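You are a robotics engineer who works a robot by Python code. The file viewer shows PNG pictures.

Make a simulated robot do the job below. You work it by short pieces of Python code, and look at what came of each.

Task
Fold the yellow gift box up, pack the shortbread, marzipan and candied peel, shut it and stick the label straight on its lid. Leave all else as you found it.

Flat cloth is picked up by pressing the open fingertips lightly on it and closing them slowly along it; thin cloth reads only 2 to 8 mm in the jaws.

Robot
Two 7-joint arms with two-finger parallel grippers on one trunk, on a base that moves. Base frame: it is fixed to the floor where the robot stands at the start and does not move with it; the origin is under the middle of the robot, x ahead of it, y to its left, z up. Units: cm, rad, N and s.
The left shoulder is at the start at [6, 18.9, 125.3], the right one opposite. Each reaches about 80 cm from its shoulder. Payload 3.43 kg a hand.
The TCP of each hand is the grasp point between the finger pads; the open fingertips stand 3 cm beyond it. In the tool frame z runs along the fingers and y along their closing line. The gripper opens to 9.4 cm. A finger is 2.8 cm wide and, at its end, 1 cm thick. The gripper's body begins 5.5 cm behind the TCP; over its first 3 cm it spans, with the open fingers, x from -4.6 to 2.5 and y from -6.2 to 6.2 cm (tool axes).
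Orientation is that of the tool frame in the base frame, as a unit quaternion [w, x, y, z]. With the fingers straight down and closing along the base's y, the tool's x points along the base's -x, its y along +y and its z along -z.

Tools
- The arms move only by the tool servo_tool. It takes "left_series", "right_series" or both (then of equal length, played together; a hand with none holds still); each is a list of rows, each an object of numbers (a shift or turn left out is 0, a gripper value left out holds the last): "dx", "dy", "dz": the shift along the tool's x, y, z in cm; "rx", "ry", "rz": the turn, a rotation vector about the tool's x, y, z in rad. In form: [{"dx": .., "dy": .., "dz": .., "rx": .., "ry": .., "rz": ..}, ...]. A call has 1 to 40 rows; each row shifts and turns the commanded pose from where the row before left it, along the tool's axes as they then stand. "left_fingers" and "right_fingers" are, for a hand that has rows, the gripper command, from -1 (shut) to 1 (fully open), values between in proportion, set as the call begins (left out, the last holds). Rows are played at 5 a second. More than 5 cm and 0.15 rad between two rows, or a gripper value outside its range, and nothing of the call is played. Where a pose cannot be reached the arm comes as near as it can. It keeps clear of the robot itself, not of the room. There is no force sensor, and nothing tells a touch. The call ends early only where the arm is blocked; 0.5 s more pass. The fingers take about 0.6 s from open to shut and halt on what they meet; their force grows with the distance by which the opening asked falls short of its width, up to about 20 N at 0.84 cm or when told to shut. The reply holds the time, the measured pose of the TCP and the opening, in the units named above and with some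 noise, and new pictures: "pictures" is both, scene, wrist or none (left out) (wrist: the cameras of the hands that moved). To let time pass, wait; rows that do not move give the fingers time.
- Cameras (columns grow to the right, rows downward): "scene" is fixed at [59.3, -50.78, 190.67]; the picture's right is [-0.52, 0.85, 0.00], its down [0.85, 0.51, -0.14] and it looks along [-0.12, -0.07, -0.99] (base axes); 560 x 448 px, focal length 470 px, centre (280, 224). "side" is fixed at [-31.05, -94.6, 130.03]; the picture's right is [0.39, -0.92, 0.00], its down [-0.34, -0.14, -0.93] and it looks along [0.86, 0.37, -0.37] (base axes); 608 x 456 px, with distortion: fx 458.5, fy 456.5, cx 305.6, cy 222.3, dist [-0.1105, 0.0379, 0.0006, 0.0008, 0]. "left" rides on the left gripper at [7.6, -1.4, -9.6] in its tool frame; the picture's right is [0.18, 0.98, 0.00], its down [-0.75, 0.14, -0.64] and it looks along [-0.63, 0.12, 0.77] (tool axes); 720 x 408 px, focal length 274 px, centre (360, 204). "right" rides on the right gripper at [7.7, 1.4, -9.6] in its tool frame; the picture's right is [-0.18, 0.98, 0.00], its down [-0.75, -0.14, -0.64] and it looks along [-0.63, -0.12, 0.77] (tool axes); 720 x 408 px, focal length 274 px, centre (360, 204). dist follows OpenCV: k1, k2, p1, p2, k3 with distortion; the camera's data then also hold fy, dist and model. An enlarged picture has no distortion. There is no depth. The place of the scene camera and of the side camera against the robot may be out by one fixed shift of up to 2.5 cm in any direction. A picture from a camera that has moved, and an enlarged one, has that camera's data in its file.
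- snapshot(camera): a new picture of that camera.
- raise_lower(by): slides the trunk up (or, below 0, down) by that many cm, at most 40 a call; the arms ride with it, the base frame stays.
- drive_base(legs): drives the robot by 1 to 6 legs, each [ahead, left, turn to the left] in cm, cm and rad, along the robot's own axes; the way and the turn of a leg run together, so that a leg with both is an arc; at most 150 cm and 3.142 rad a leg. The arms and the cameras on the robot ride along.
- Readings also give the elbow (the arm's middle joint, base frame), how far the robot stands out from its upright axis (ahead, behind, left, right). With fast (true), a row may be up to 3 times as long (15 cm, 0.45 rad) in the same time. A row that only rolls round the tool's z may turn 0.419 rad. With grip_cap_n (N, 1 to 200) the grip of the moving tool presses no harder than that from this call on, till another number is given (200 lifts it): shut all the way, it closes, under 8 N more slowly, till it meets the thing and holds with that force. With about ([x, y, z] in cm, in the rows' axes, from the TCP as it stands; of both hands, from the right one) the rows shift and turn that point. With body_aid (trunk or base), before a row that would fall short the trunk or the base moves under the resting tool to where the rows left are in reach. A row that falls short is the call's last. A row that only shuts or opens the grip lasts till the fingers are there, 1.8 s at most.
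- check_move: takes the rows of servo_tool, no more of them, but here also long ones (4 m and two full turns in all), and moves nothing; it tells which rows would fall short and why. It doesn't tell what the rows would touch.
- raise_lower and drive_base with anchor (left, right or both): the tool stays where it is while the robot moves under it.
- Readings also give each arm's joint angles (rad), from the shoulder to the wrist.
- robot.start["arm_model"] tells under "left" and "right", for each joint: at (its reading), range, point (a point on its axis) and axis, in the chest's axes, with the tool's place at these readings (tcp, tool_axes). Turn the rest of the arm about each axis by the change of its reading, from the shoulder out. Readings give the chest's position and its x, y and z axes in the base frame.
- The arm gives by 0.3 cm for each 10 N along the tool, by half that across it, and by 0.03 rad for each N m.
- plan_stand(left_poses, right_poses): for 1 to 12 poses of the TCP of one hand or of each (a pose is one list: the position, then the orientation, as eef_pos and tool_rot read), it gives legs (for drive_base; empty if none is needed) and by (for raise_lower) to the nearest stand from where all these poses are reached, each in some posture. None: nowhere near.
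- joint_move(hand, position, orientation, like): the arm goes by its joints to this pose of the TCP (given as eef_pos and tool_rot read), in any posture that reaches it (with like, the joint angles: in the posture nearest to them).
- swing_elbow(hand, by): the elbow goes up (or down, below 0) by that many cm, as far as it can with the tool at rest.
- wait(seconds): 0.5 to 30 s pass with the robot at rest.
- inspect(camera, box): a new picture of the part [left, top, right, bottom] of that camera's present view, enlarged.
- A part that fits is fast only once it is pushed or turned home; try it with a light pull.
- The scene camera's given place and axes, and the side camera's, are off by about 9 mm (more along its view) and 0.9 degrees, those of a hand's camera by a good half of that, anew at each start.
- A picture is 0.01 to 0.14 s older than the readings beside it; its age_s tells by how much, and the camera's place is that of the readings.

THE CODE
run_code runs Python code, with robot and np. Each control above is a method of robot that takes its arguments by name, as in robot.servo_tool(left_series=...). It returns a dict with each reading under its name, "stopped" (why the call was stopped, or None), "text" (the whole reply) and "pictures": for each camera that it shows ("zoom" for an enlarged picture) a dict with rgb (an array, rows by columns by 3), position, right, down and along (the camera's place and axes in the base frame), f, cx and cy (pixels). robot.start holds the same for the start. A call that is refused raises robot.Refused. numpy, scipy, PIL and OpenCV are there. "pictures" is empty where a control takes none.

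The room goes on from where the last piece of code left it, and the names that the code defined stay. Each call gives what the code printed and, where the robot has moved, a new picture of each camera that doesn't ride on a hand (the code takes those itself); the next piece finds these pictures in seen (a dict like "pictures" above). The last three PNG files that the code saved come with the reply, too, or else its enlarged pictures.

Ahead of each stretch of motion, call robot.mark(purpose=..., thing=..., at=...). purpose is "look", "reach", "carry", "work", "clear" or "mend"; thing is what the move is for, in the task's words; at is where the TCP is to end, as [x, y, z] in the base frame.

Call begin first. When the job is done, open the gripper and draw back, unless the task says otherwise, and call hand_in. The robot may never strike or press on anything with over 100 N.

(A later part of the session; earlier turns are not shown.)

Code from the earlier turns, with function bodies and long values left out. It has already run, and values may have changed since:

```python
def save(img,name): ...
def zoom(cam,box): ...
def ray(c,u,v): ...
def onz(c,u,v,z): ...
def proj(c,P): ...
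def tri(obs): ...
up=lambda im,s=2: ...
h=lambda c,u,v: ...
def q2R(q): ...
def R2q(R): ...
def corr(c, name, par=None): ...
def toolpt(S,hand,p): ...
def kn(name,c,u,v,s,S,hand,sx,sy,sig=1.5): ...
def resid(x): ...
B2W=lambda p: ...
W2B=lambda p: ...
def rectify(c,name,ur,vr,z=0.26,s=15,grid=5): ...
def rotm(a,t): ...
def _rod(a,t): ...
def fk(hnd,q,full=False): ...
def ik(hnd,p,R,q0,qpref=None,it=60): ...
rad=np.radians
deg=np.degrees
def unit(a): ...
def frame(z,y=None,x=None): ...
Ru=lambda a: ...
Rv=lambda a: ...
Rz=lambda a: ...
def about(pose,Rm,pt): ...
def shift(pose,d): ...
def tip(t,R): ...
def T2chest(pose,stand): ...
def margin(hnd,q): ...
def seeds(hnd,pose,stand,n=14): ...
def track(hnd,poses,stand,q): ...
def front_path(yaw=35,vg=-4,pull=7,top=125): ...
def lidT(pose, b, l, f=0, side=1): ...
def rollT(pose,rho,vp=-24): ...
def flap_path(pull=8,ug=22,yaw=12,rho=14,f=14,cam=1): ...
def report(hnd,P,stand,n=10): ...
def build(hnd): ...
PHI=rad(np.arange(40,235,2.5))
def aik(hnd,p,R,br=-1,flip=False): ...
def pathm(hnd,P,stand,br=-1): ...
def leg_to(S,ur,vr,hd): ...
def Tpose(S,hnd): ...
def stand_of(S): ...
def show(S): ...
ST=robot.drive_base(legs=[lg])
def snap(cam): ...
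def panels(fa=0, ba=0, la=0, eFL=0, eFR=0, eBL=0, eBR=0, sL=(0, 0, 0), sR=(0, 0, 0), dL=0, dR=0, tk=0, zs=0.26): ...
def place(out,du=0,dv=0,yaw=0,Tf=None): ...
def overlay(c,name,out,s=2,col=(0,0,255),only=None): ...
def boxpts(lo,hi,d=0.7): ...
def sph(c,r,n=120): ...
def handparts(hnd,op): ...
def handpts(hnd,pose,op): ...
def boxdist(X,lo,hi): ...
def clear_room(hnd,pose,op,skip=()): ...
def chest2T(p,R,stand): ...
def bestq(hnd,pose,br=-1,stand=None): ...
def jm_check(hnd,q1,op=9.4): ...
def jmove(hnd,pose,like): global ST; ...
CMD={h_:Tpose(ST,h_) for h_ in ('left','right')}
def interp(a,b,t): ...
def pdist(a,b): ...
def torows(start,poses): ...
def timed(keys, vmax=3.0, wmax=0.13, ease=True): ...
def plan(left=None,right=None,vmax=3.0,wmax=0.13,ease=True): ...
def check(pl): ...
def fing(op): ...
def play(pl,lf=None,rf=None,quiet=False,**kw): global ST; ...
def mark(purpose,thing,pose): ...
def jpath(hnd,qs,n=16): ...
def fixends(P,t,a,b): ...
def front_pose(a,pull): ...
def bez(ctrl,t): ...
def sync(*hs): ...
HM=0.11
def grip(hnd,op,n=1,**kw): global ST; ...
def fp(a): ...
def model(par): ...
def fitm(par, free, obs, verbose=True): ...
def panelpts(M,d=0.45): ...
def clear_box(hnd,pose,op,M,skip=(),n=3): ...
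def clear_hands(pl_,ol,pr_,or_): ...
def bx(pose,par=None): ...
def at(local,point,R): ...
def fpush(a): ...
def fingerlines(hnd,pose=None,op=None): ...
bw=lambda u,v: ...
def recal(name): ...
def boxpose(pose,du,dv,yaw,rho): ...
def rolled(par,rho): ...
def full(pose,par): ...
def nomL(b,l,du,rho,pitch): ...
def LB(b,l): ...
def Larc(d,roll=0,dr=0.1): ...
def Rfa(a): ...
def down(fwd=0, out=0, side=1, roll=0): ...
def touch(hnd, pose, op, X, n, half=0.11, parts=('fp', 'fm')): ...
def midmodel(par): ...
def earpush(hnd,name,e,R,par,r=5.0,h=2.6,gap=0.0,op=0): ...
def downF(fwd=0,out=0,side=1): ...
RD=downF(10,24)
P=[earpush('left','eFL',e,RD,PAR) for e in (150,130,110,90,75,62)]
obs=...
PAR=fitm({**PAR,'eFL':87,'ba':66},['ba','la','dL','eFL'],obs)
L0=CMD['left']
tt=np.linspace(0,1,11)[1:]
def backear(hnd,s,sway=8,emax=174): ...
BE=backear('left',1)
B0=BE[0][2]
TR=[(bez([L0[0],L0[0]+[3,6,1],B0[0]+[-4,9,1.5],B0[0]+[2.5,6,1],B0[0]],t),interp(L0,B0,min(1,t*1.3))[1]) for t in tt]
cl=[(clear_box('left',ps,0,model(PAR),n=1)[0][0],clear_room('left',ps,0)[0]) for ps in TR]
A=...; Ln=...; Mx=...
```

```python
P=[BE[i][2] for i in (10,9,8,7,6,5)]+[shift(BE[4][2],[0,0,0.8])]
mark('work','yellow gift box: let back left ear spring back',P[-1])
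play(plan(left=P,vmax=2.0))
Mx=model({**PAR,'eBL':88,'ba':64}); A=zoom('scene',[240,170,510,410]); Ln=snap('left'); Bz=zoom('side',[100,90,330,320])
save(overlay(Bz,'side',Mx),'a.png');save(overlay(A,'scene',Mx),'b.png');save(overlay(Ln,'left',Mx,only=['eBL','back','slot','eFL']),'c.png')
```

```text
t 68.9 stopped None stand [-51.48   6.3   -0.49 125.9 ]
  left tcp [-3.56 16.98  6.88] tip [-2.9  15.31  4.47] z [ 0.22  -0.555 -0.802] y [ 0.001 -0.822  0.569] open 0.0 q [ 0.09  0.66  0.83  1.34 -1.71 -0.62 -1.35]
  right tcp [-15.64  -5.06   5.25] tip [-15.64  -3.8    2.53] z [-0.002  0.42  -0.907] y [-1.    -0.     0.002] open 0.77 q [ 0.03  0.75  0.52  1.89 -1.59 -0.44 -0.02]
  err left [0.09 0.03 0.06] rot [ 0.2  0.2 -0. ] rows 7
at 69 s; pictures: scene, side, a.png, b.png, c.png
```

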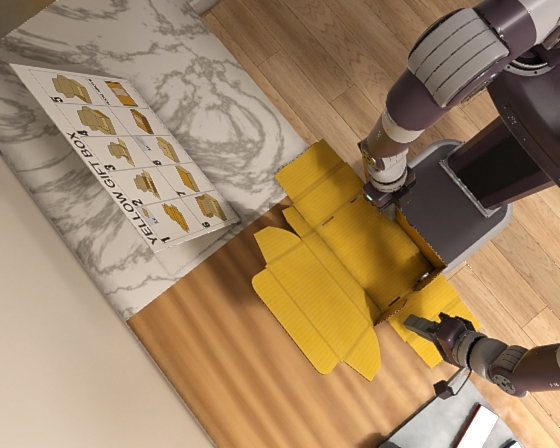

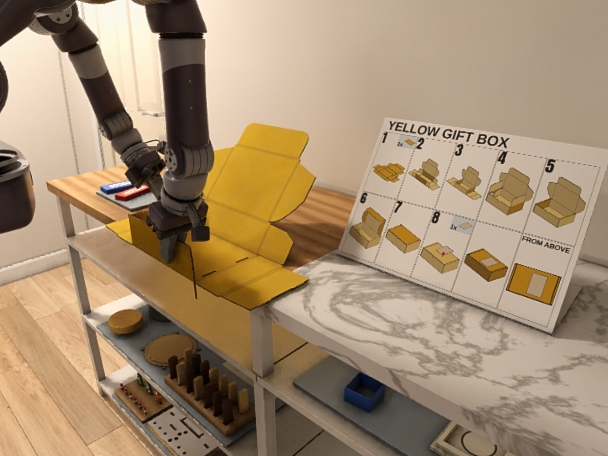

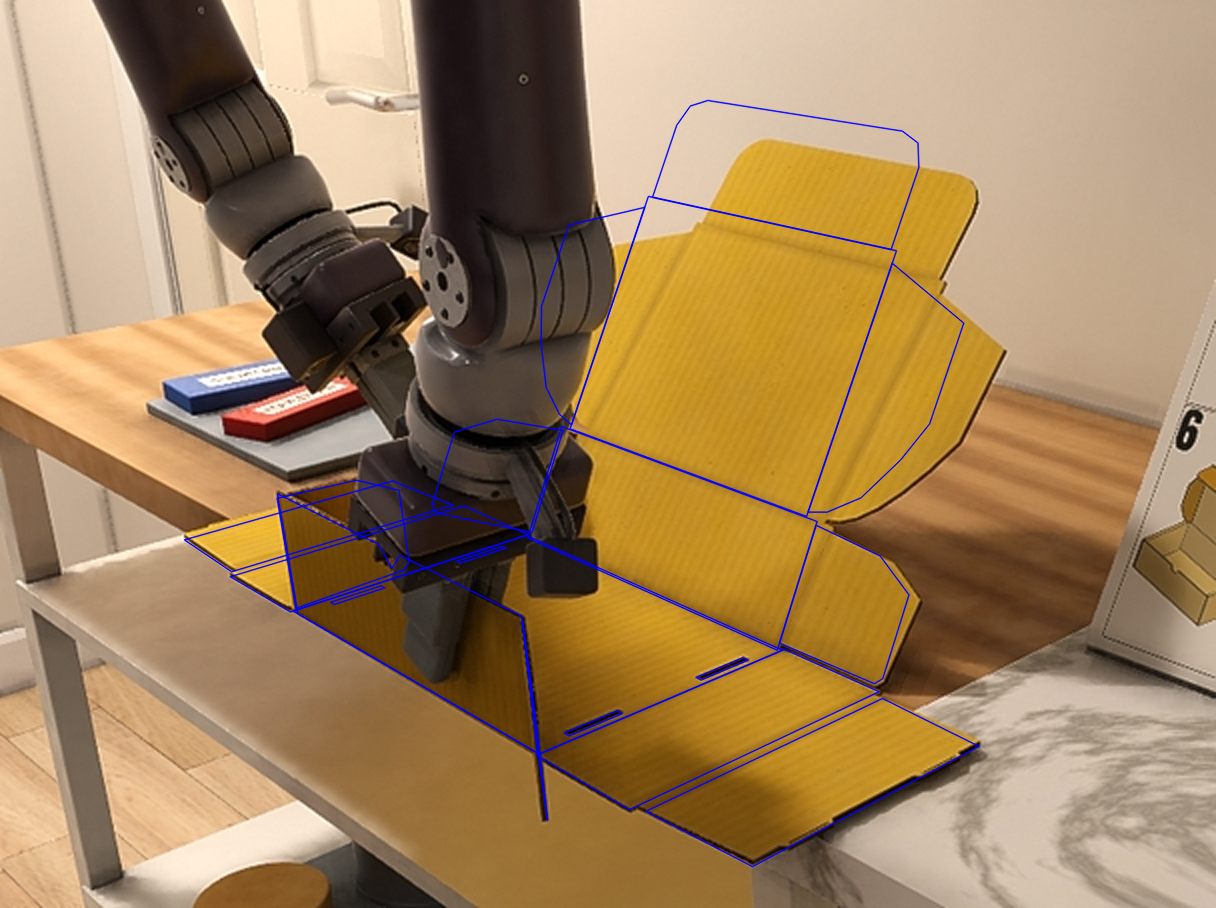

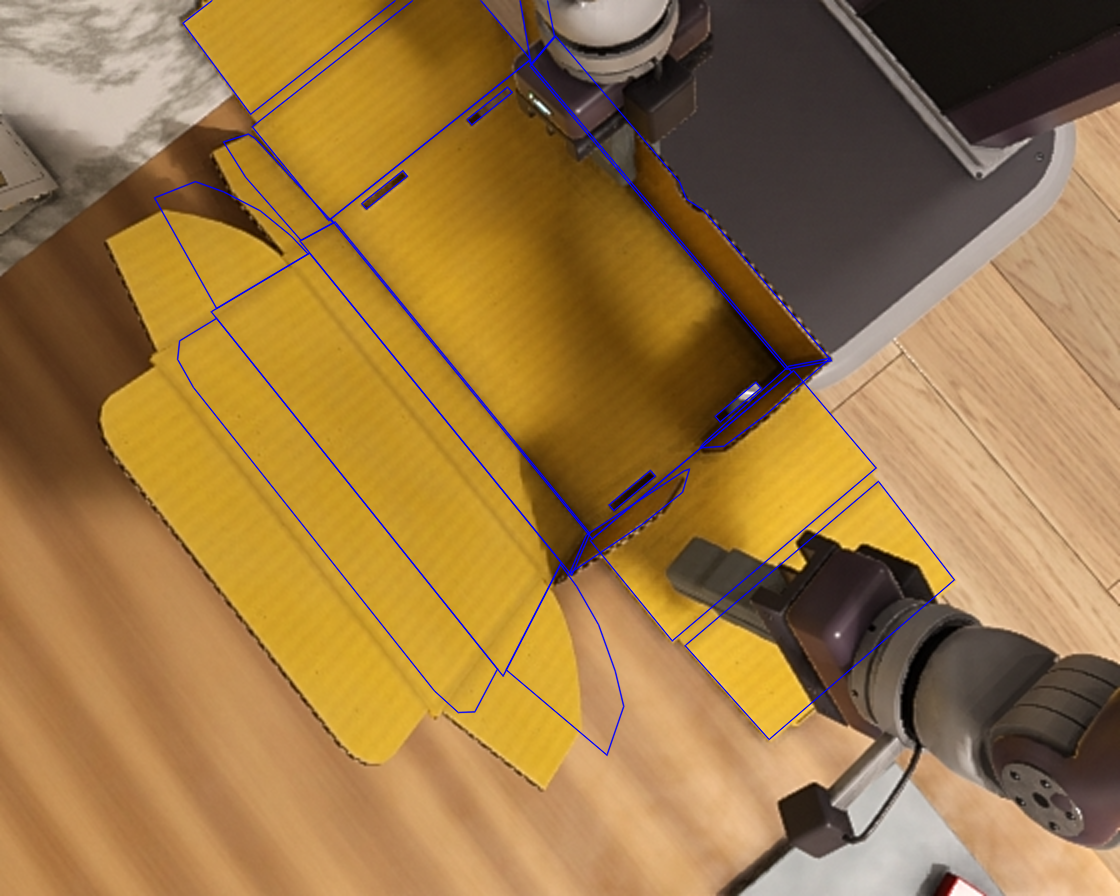

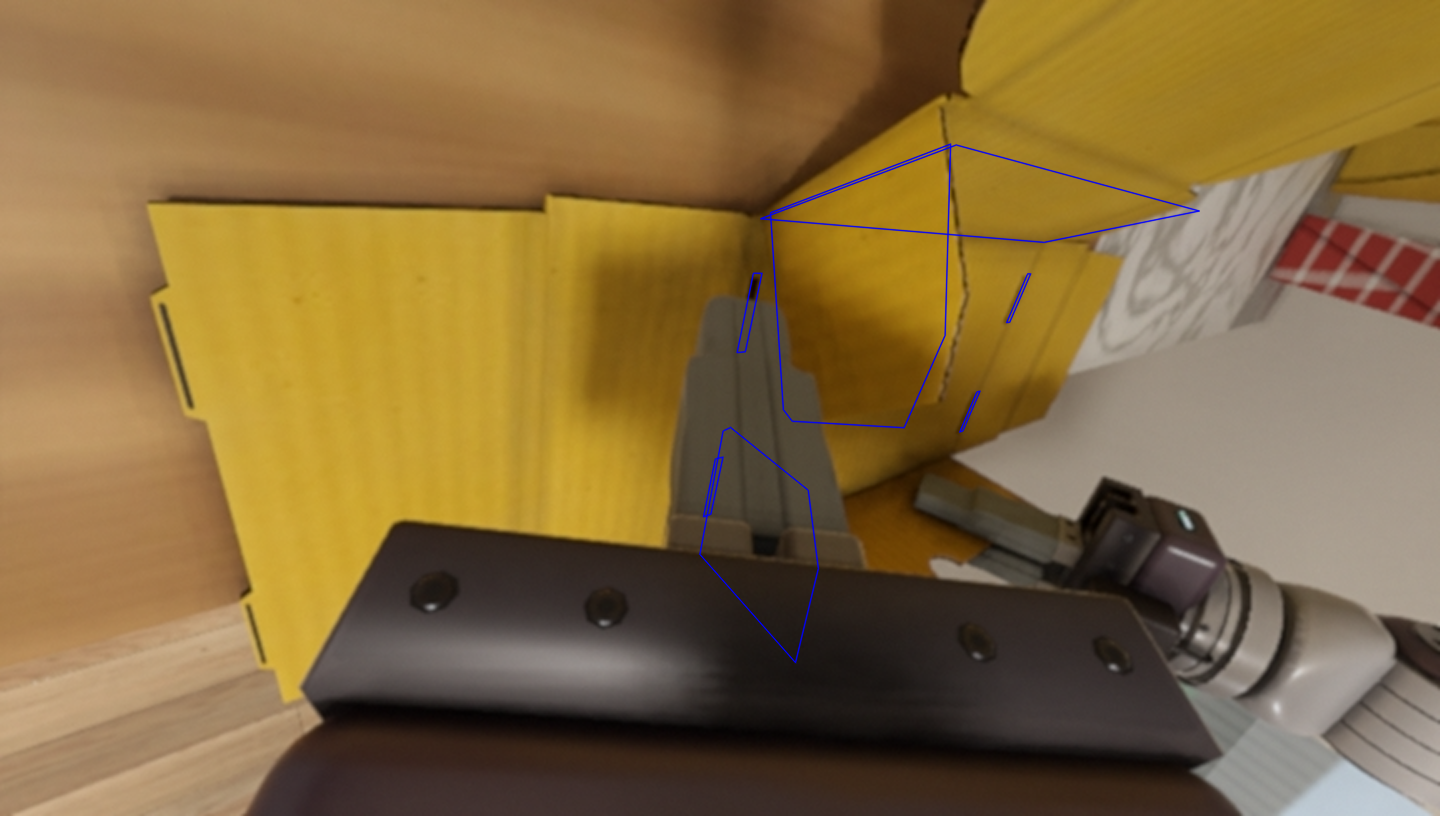

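```python
obs=[('scene',A,'dustR',5,106,243),('scene',A,'dustL',5,543,790),('scene',A,'eBR',3,214,152),('scene',A,'lid',2,437,717),('scene',A,'lid',1,152,360),('scene',A,'eFL',3,724,451),('scene',A,'eFL',2,702,449),('scene',A,'eBL',5,556,581),('scene',A,'eBL',3,682,492),('scene',A,'eBL',2,688,474),
('side',Bz,'dustR',5,1004,352),('side',Bz,'eBR',3,920,600),('side',Bz,'lid',2,698,223),('left',Ln,'eBL',3,941,402),('left',Ln,'eBL',4,968,298)]
PAR=fitm({**PAR,'eBL':90,'ba':57,'la':-6},['ba','la','dL','eFL','eBL','eBR'],obs)
def toolbox(hnd,lo,hi):
    p,R=Tpose(ST,hnd); c=np.array([[x,y,z] for x in (lo[0],hi[0]) for y in (lo[1],hi[1]) for z in (lo[2],hi[2])]); X=p+c@R.T
    return {hnd+str(lo)+str(i):X[list(f)] for i,f in enumerate([(0,1,3,2),(4,5,7,6),(0,1,5,4),(2,3,7,6)])}
H={**toolbox('left',[-4.6,-1.8,-9.5],[-2.5,1.8,-6.3]),**toolbox('left',[-2.0,-5.2,-7.5],[2.0,5.2,-5.5])}
save(overlay(zoom('side',[135,150,205,205]),'side',H),'a.png')
H={**toolbox('right',[-4.6,-1.8,-9.5],[-2.5,1.8,-6.3]),**toolbox('right',[-2.0,-5.2,-7.5],[2.0,5.2,-5.5])}
save(overlay(zoom('left',[500,210,700,370]),'left',H),'b.png')
save(overlay(zoom('scene',[355,160,425,225]),'scene',H),'c.png')
```

```text
{'du': -8.01, 'fa': 89.18, 'dv': -0.02, 'yaw': -0.07, 'eFL': 86.84, 'eFR': -30.67, 'ba': 56.98, 'la': -8.17, 'dL': 0.11, 'dR': 1.05, 'eBR': -5.81, 'eBL': 90.02}
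res [  1.  -1.   2.   3.  -1.   0.  -1.   2.   1.   2.   2.  -3.  -0.   1.
   1.   1. -14.   8.  -5.  -3.  -1.  -4.  -1.  -1.  -1.   2.  -6.   1.
  -2.   2.]
at 69 s; pictures: a.png, b.png, c.png
```

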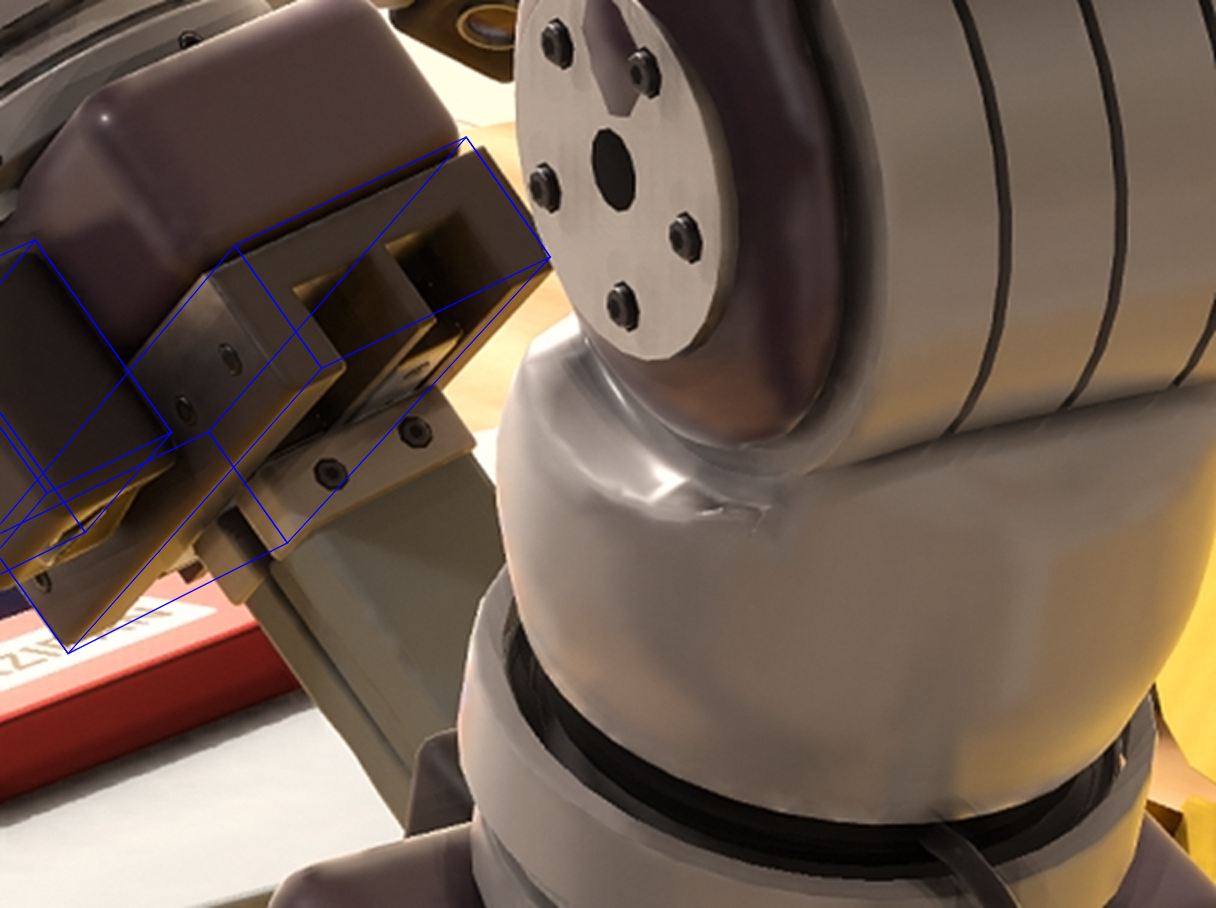

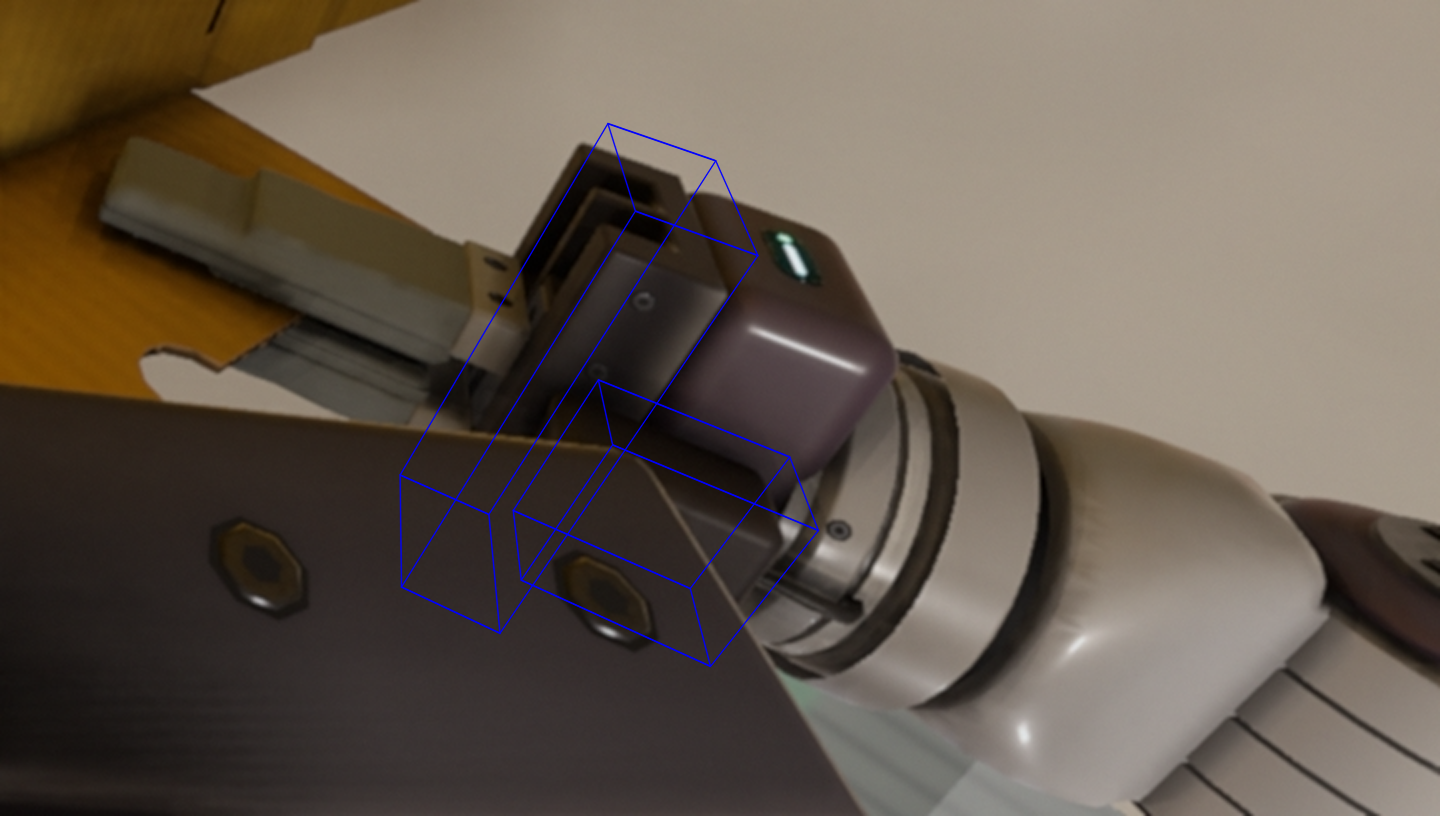

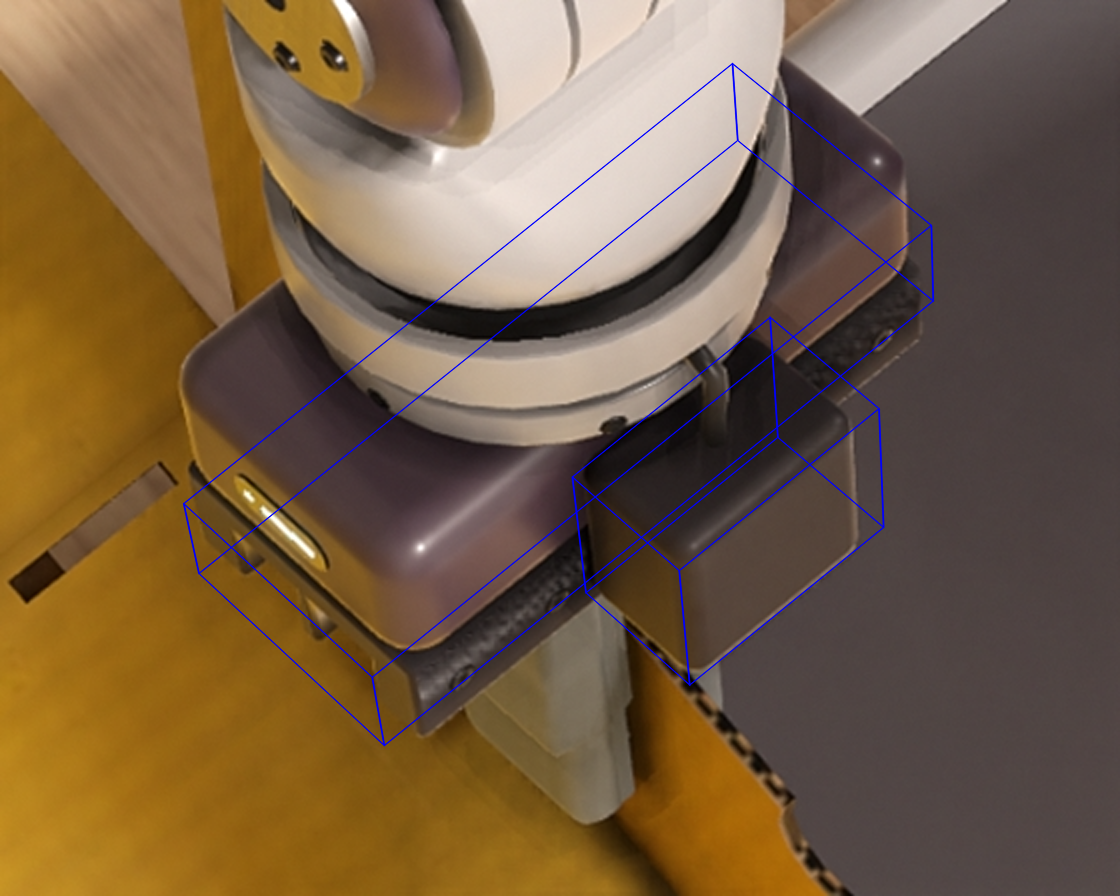

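```python
def handparts(hnd,op):
    o=op/2; s=-1 if hnd=='left' else 1
    f=np.vstack([boxpts([-1.4,o,0.4],[1.4,o+1,3],.4),boxpts([-1.4,o,-5.5],[1.4,o+1.5,0.4],.5)])
    th=np.linspace(0,2*np.pi,28,endpoint=False)
    return dict(fp=f,fm=f*[1,-1,1],body=np.vstack([boxpts([-2.0,-5.0,-7.5],[2.0,5.0,-5.5],.5),boxpts([-2.5,-5.0,-10.5],[2.5,5.0,-7.5])]),cube=boxpts([-4.6,-1.5,-9.4],[-2.0,1.5,-6.0],.4),
      flange=np.array([[4.1*np.cos(t),4.1*np.sin(t),z] for t in th for z in np.arange(-17,-10.4,0.9)]),wrist=sph([0,0,-20.5],5.2,200),
      cam=np.vstack([sph([8.7,1.6*s,-11],2.5),boxpts([3.5,-0.5+0.8*s,-14],[8,0.5+0.8*s,-11.5])]))
LHf=tip([3.75,11.5,0.22+0.6+0.1],downF(24,0))          # at a back wall of 87 degrees, box frame
def LE(b): return bx(about(LHf,Rv(87-b),[7.6,0,HM]))
for b in (57,67,77,87,89):
    M=model({**PAR,'ba':b,'la':-6}); ps=LE(b)
    print(b,(ps[0]+3*ps[1][:,2]).round(2),clear_box('left',ps,0.66,M,skip=[('f','eBL')],n=6),[round(bestq('left',ps,s)[1],2) for s in (-1,1)])
sync('left'); L0=CMD['left']; G=LE(PAR['ba']); top=shift(G,-7.3*G[1][:,2])
tt=np.linspace(0,1,7)[1:]
TR=[(bez([L0[0],L0[0]+[0,0.5,5],top[0]+[0,2.5,1.5],top[0]],t),interp(L0,G,t)[1]) for t in tt]+[shift(G,-4*G[1][:,2]),G]
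print([clear_box('left',ps,3.2,model(PAR),n=1)[0] for ps in TR])
r=check(plan(left=TR+[LE(b) for b in (65,73,81,88)],vmax=3))
```

```text
57 [-3.33 11.47  2.74] [(0.9, 'cam', 'dustL'), (1.7, 'cam', 'lid'), (2.4, 'fm', 'base'), (2.4, 'fm', 'outL'), (2.4, 'fp', 'base'), (2.5, 'fp', 'back')] [np.float64(-0.23), np.float64(0.13)]
67 [-3.74 11.47  2.19] [(0.9, 'cam', 'dustL'), (1.7, 'cam', 'lid'), (1.9, 'fm', 'base'), (1.9, 'fm', 'outL'), (1.9, 'fp', 'base'), (2.0, 'fp', 'outL')] [np.float64(-0.21), np.float64(0.25)]
77 [-4.05 11.48  1.58] [(0.9, 'cam', 'dustL'), (1.0, 'fm', 'base'), (1.0, 'fm', 'outL'), (1.0, 'fp', 'base'), (1.2, 'fp', 'outL'), (1.7, 'cam', 'lid')] [np.float64(0.58), np.float64(0.81)]
87 [-4.25 11.48  0.92] [(0.1, 'fm', 'outL'), (0.2, 'fm', 'base'), (0.2, 'fp', 'base'), (0.4, 'cube', 'eFL'), (0.6, 'fm', 'eFL'), (0.6, 'fp', 'outL')] [np.float64(0.5), np.float64(0.62)]
89 [-4.27 11.48  0.79] [(0.1, 'cube', 'eFL'), (0.1, 'fm', 'base'), (0.1, 'fm', 'outL'), (0.2, 'fp', 'base'), (0.3, 'fm', 'eFL'), (0.6, 'fp', 'outL')] [np.float64(0.42), np.float64(0.53)]
[(1.7, 'fp', 'eBL'), (1.6, 'fp', 'eBL'), (1.9, 'fp', 'eBL'), (2.2, 'fp', 'eBL'), (2.2, 'fp', 'eBL'), (2.2, 'fp', 'eBL'), (1.5, 'fp', 'eBL'), (1.3, 'cam', 'dustL')]
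check: left hand would fall short: row 6, 7 (row 6: joint 5 at its end (1 is at the shoulder); short by 1.3 cm and 0.122 rad; another posture of the arm reaches the last pose; with body_aid the robot looks for a place from which the rows are in reach)
at 69 s; pictures: scene, side
```

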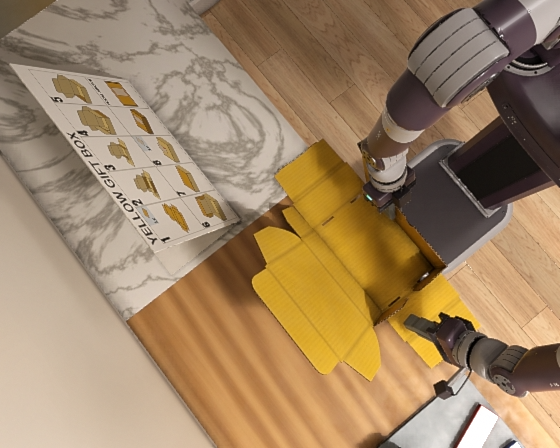

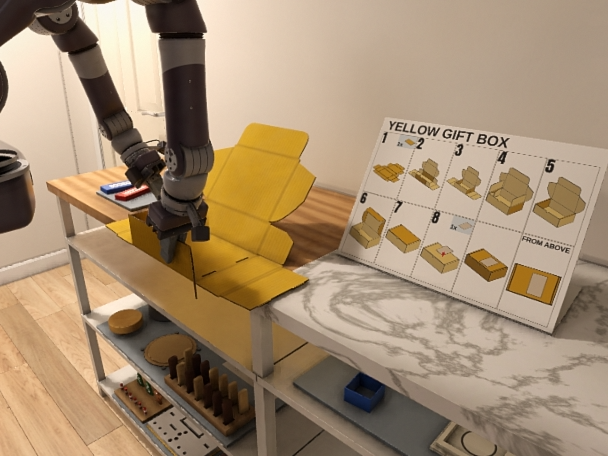

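```python
q0=np.array(ST['left_joint angles'])
Q,m=aik('left',*T2chest(top,stand_of(ST)),1); print([(round(deg(PHI[i])),Q[i].round(2).tolist(),round(m[i],2)) for i in range(len(m)) if m[i]>0][::2])
qt,_=bestq('left',top,1)
i=np.argmin(np.where(m>0.05,np.abs(PHI-2.45),9)); qt=Q[i]
P_,t_=jpath('left',[q0,qt],n=10); P_=fixends(P_,t_,L0,top)
TR=[(bez([L0[0],L0[0]+[0,0.5,6],top[0]+[0,2.5,2.0],top[0]],t),p[1]) for t,p in zip(t_[1:],P_)]+[shift(G,-4*G[1][:,2]),G]
print([(p[1][:,2].round(2).tolist()) for p in TR[:10:2]])
print([clear_box('left',ps,3.2,model(PAR),n=1)[0] for ps in TR])
r=check(plan(left=TR+[LE(b) for b in (65,73,81,88)],vmax=3))
```

```text
[(132, [-0.28, 0.6, 0.88, 0.84, 0.04, 0.93, -2.87], np.float64(0.03)), (138, [-0.28, 0.71, 0.58, 1.11, 0.04, 0.84, -2.88], np.float64(0.12)), (142, [-0.28, 0.95, 0.06, 1.48, 0.04, 0.76, -2.88], np.float64(0.12))]
[[0.34, -0.44, -0.83], [0.47, -0.19, -0.86], [0.43, 0.02, -0.9], [0.27, 0.12, -0.96], [0.03, 0.08, -1.0]]
[(1.8, 'fp', 'eBL'), (1.9, 'fp', 'eBL'), (1.9, 'fp', 'eBL'), (1.9, 'fp', 'eBL'), (1.9, 'fp', 'eBL'), (1.8, 'fp', 'eBL'), (1.8, 'fp', 'eBL'), (1.9, 'fp', 'eBL'), (1.9, 'fp', 'eBL'), (2.2, 'fp', 'eBL'), (1.5, 'fp', 'eBL'), (1.3, 'cam', 'dustL')]
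check: every row is in reach
at 69 s; pictures: scene, side
```

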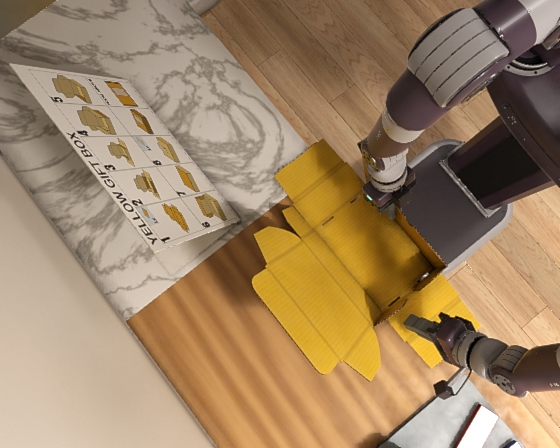

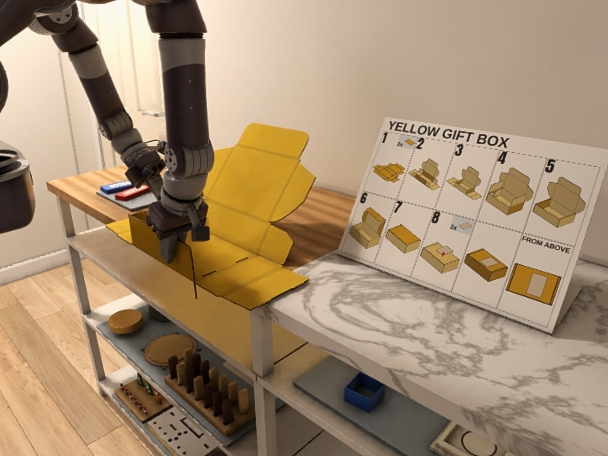

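```python
pl=plan(left=TR,vmax=[3]*10+[3,2]); r=check(pl)
if r['text'].startswith('every'):
    mark('reach','yellow gift box: back left ear',G)
    play(pl,lf=3.2)
    A=zoom('scene',[240,170,510,410]); Ln=snap('left'); Bz=zoom('side',[100,90,330,320])
    save(overlay(Bz,'side',model(PAR)),'a.png');save(overlay(A,'scene',model(PAR)),'b.png');save(overlay(Ln,'left',model(PAR),only=['eBL','back','slot','eFL']),'c.png')
```

```text
check: every row is in reach
t 72.3 stopped None stand [-51.45   6.25  -0.49 125.9 ]
  left tcp [-3.06 11.15  5.82] tip [-3.37 11.15  2.84] z [-0.103 -0.001 -0.995] y [ 0.001 -1.     0.001] open 3.21 q [-0.29  0.94  0.44  1.19  0.05  0.67 -2.88]
  right tcp [-15.64  -5.09   5.23] tip [-15.65  -3.83   2.51] z [-0.002  0.42  -0.907] y [-1.    -0.     0.002] open 0.77 q [ 0.03  0.75  0.52  1.89 -1.59 -0.44 -0.02]
  err left [-0.05 -0.32  0.1 ] rot [-0.1 -0.1  0.1] rows 15
at 72 s; pictures: scene, side, a.png, b.png, c.png
```

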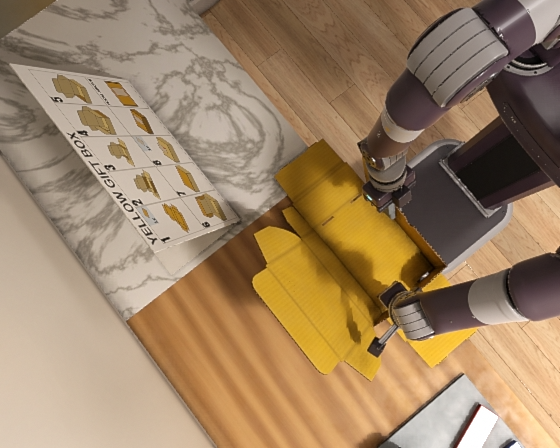

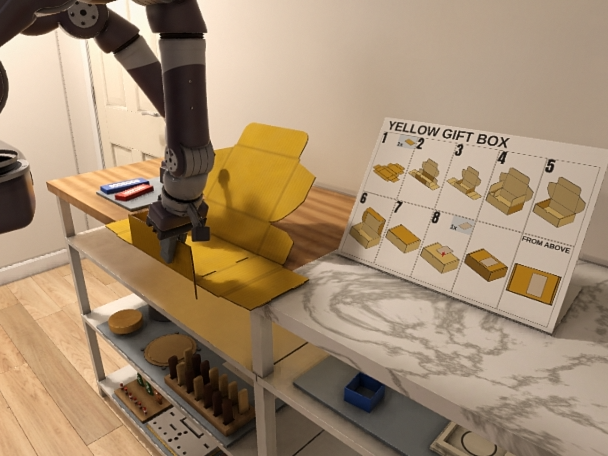

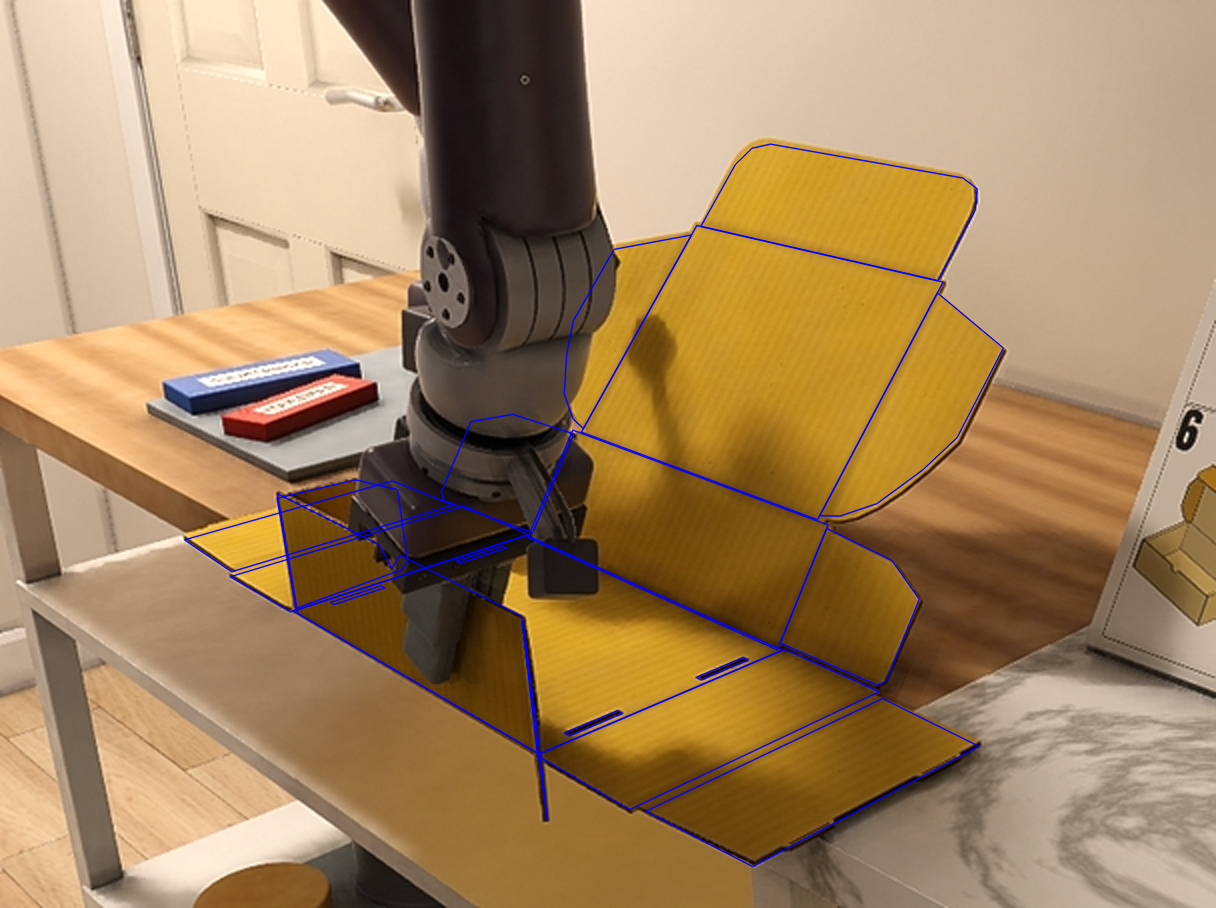

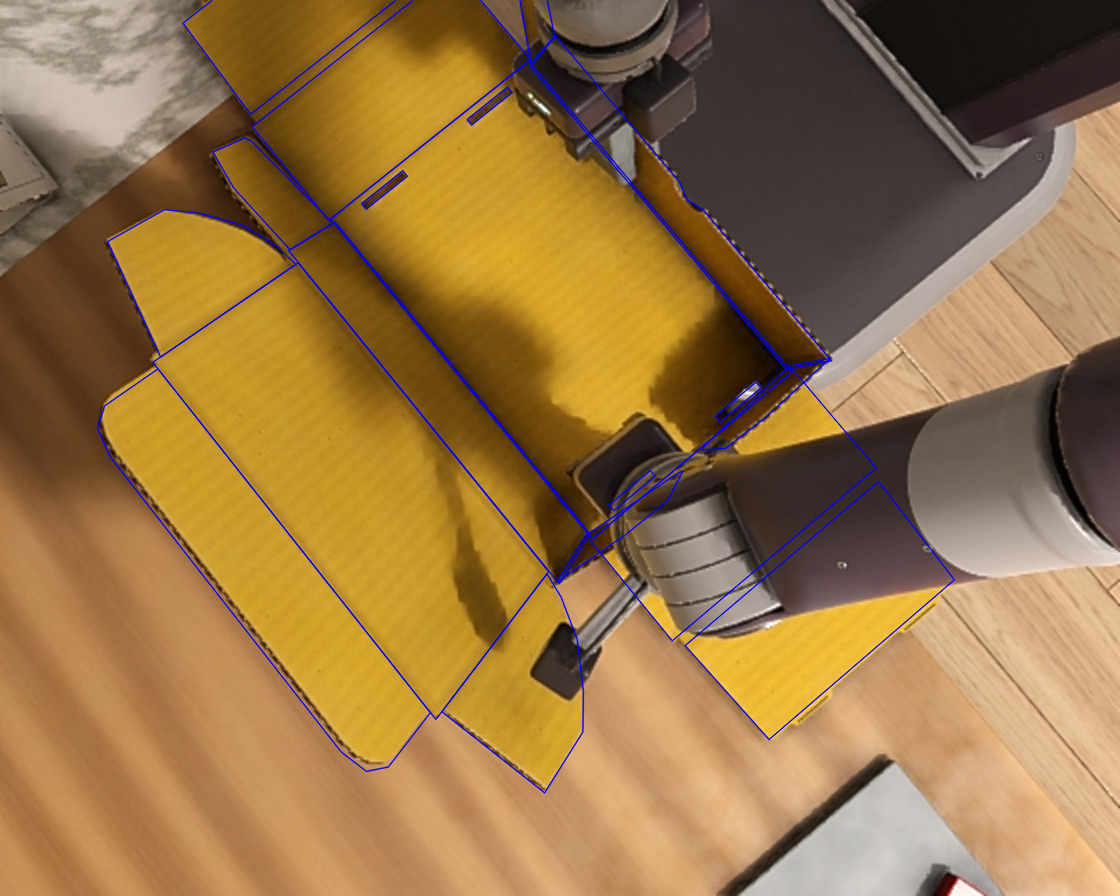

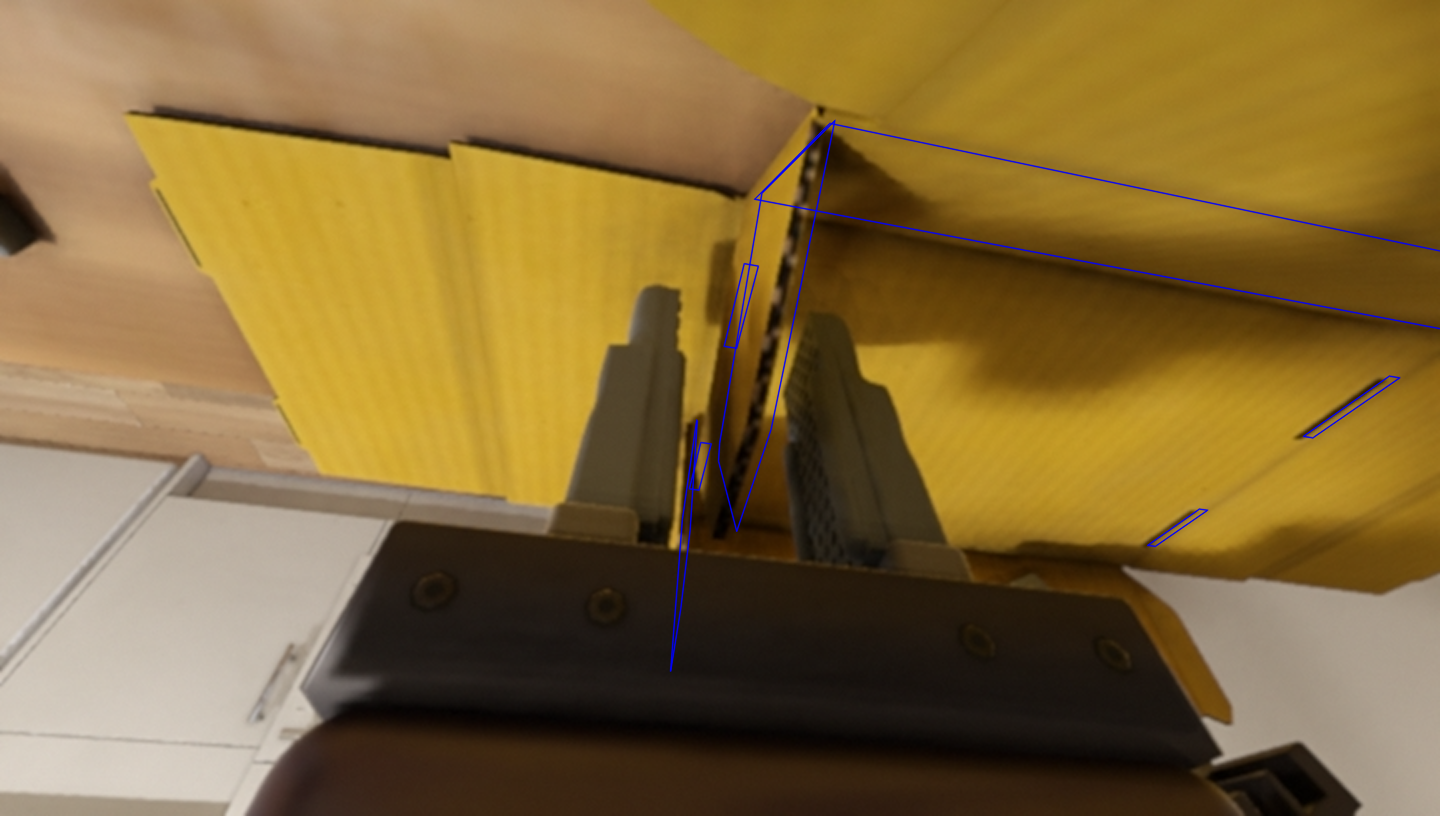

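```python
sync('left')
mark('reach','yellow gift box: back left ear',G)
play(dict(left=[G,G,G]),lf=0)
P=[LE(b) for b in (62,67,72,77,82,86)]
mark('work','yellow gift box: draw back wall upright',P[-1])
play(plan(left=P,vmax=1.0,wmax=0.09))
Mx=model({**PAR,'ba':86,'la':-5})
A=zoom('scene',[240,150,510,390]); Ln=snap('left'); Bz=zoom('side',[100,90,330,320]); Rn=snap('right')
save(overlay(Bz,'side',Mx),'a.png');save(overlay(A,'scene',Mx),'b.png');save(up(Rn['rgb']),'c.png')
```

```text
t 73.0 stopped None stand [-51.46   6.25  -0.49 125.9 ]
  left tcp [-2.99 11.62  5.61] tip [-3.31 11.62  2.63] z [-0.105  0.    -0.994] y [-0.001 -1.    -0.   ] open 0.65 q [-0.28  0.94  0.44  1.19  0.05  0.67 -2.89]
  right tcp [-15.62  -5.07   5.23] tip [-15.64  -3.8    2.51] z [-0.006  0.422 -0.907] y [-1.    -0.005  0.004] open 0.77 q [ 0.03  0.75  0.52  1.89 -1.59 -0.43 -0.02]
  err left [ 0.02  0.15 -0.11] rot [ 0.  0. -0.] rows 3
t 75.0 stopped None stand [-51.5    6.24  -0.49 125.9 ]
  left tcp [-5.28 11.66  3.64] tip [-4.1  11.67  0.88] z [ 0.391  0.001 -0.92 ] y [-0.001 -1.    -0.002] open 0.65 q [-0.39  0.33  1.52  0.82 -1.    0.18 -1.79]
  right tcp [-15.66  -5.07   5.21] tip [-15.68  -3.8    2.49] z [-0.005  0.424 -0.906] y [-1.    -0.008  0.002] open 0.78 q [ 0.03  0.75  0.51  1.89 -1.6  -0.44 -0.02]
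  err left [ 0.13  0.19 -0.11] rot [ 0.1 -0.   0. ] rows 7
at 75 s; pictures: scene, side, a.png, b.png, c.png
```

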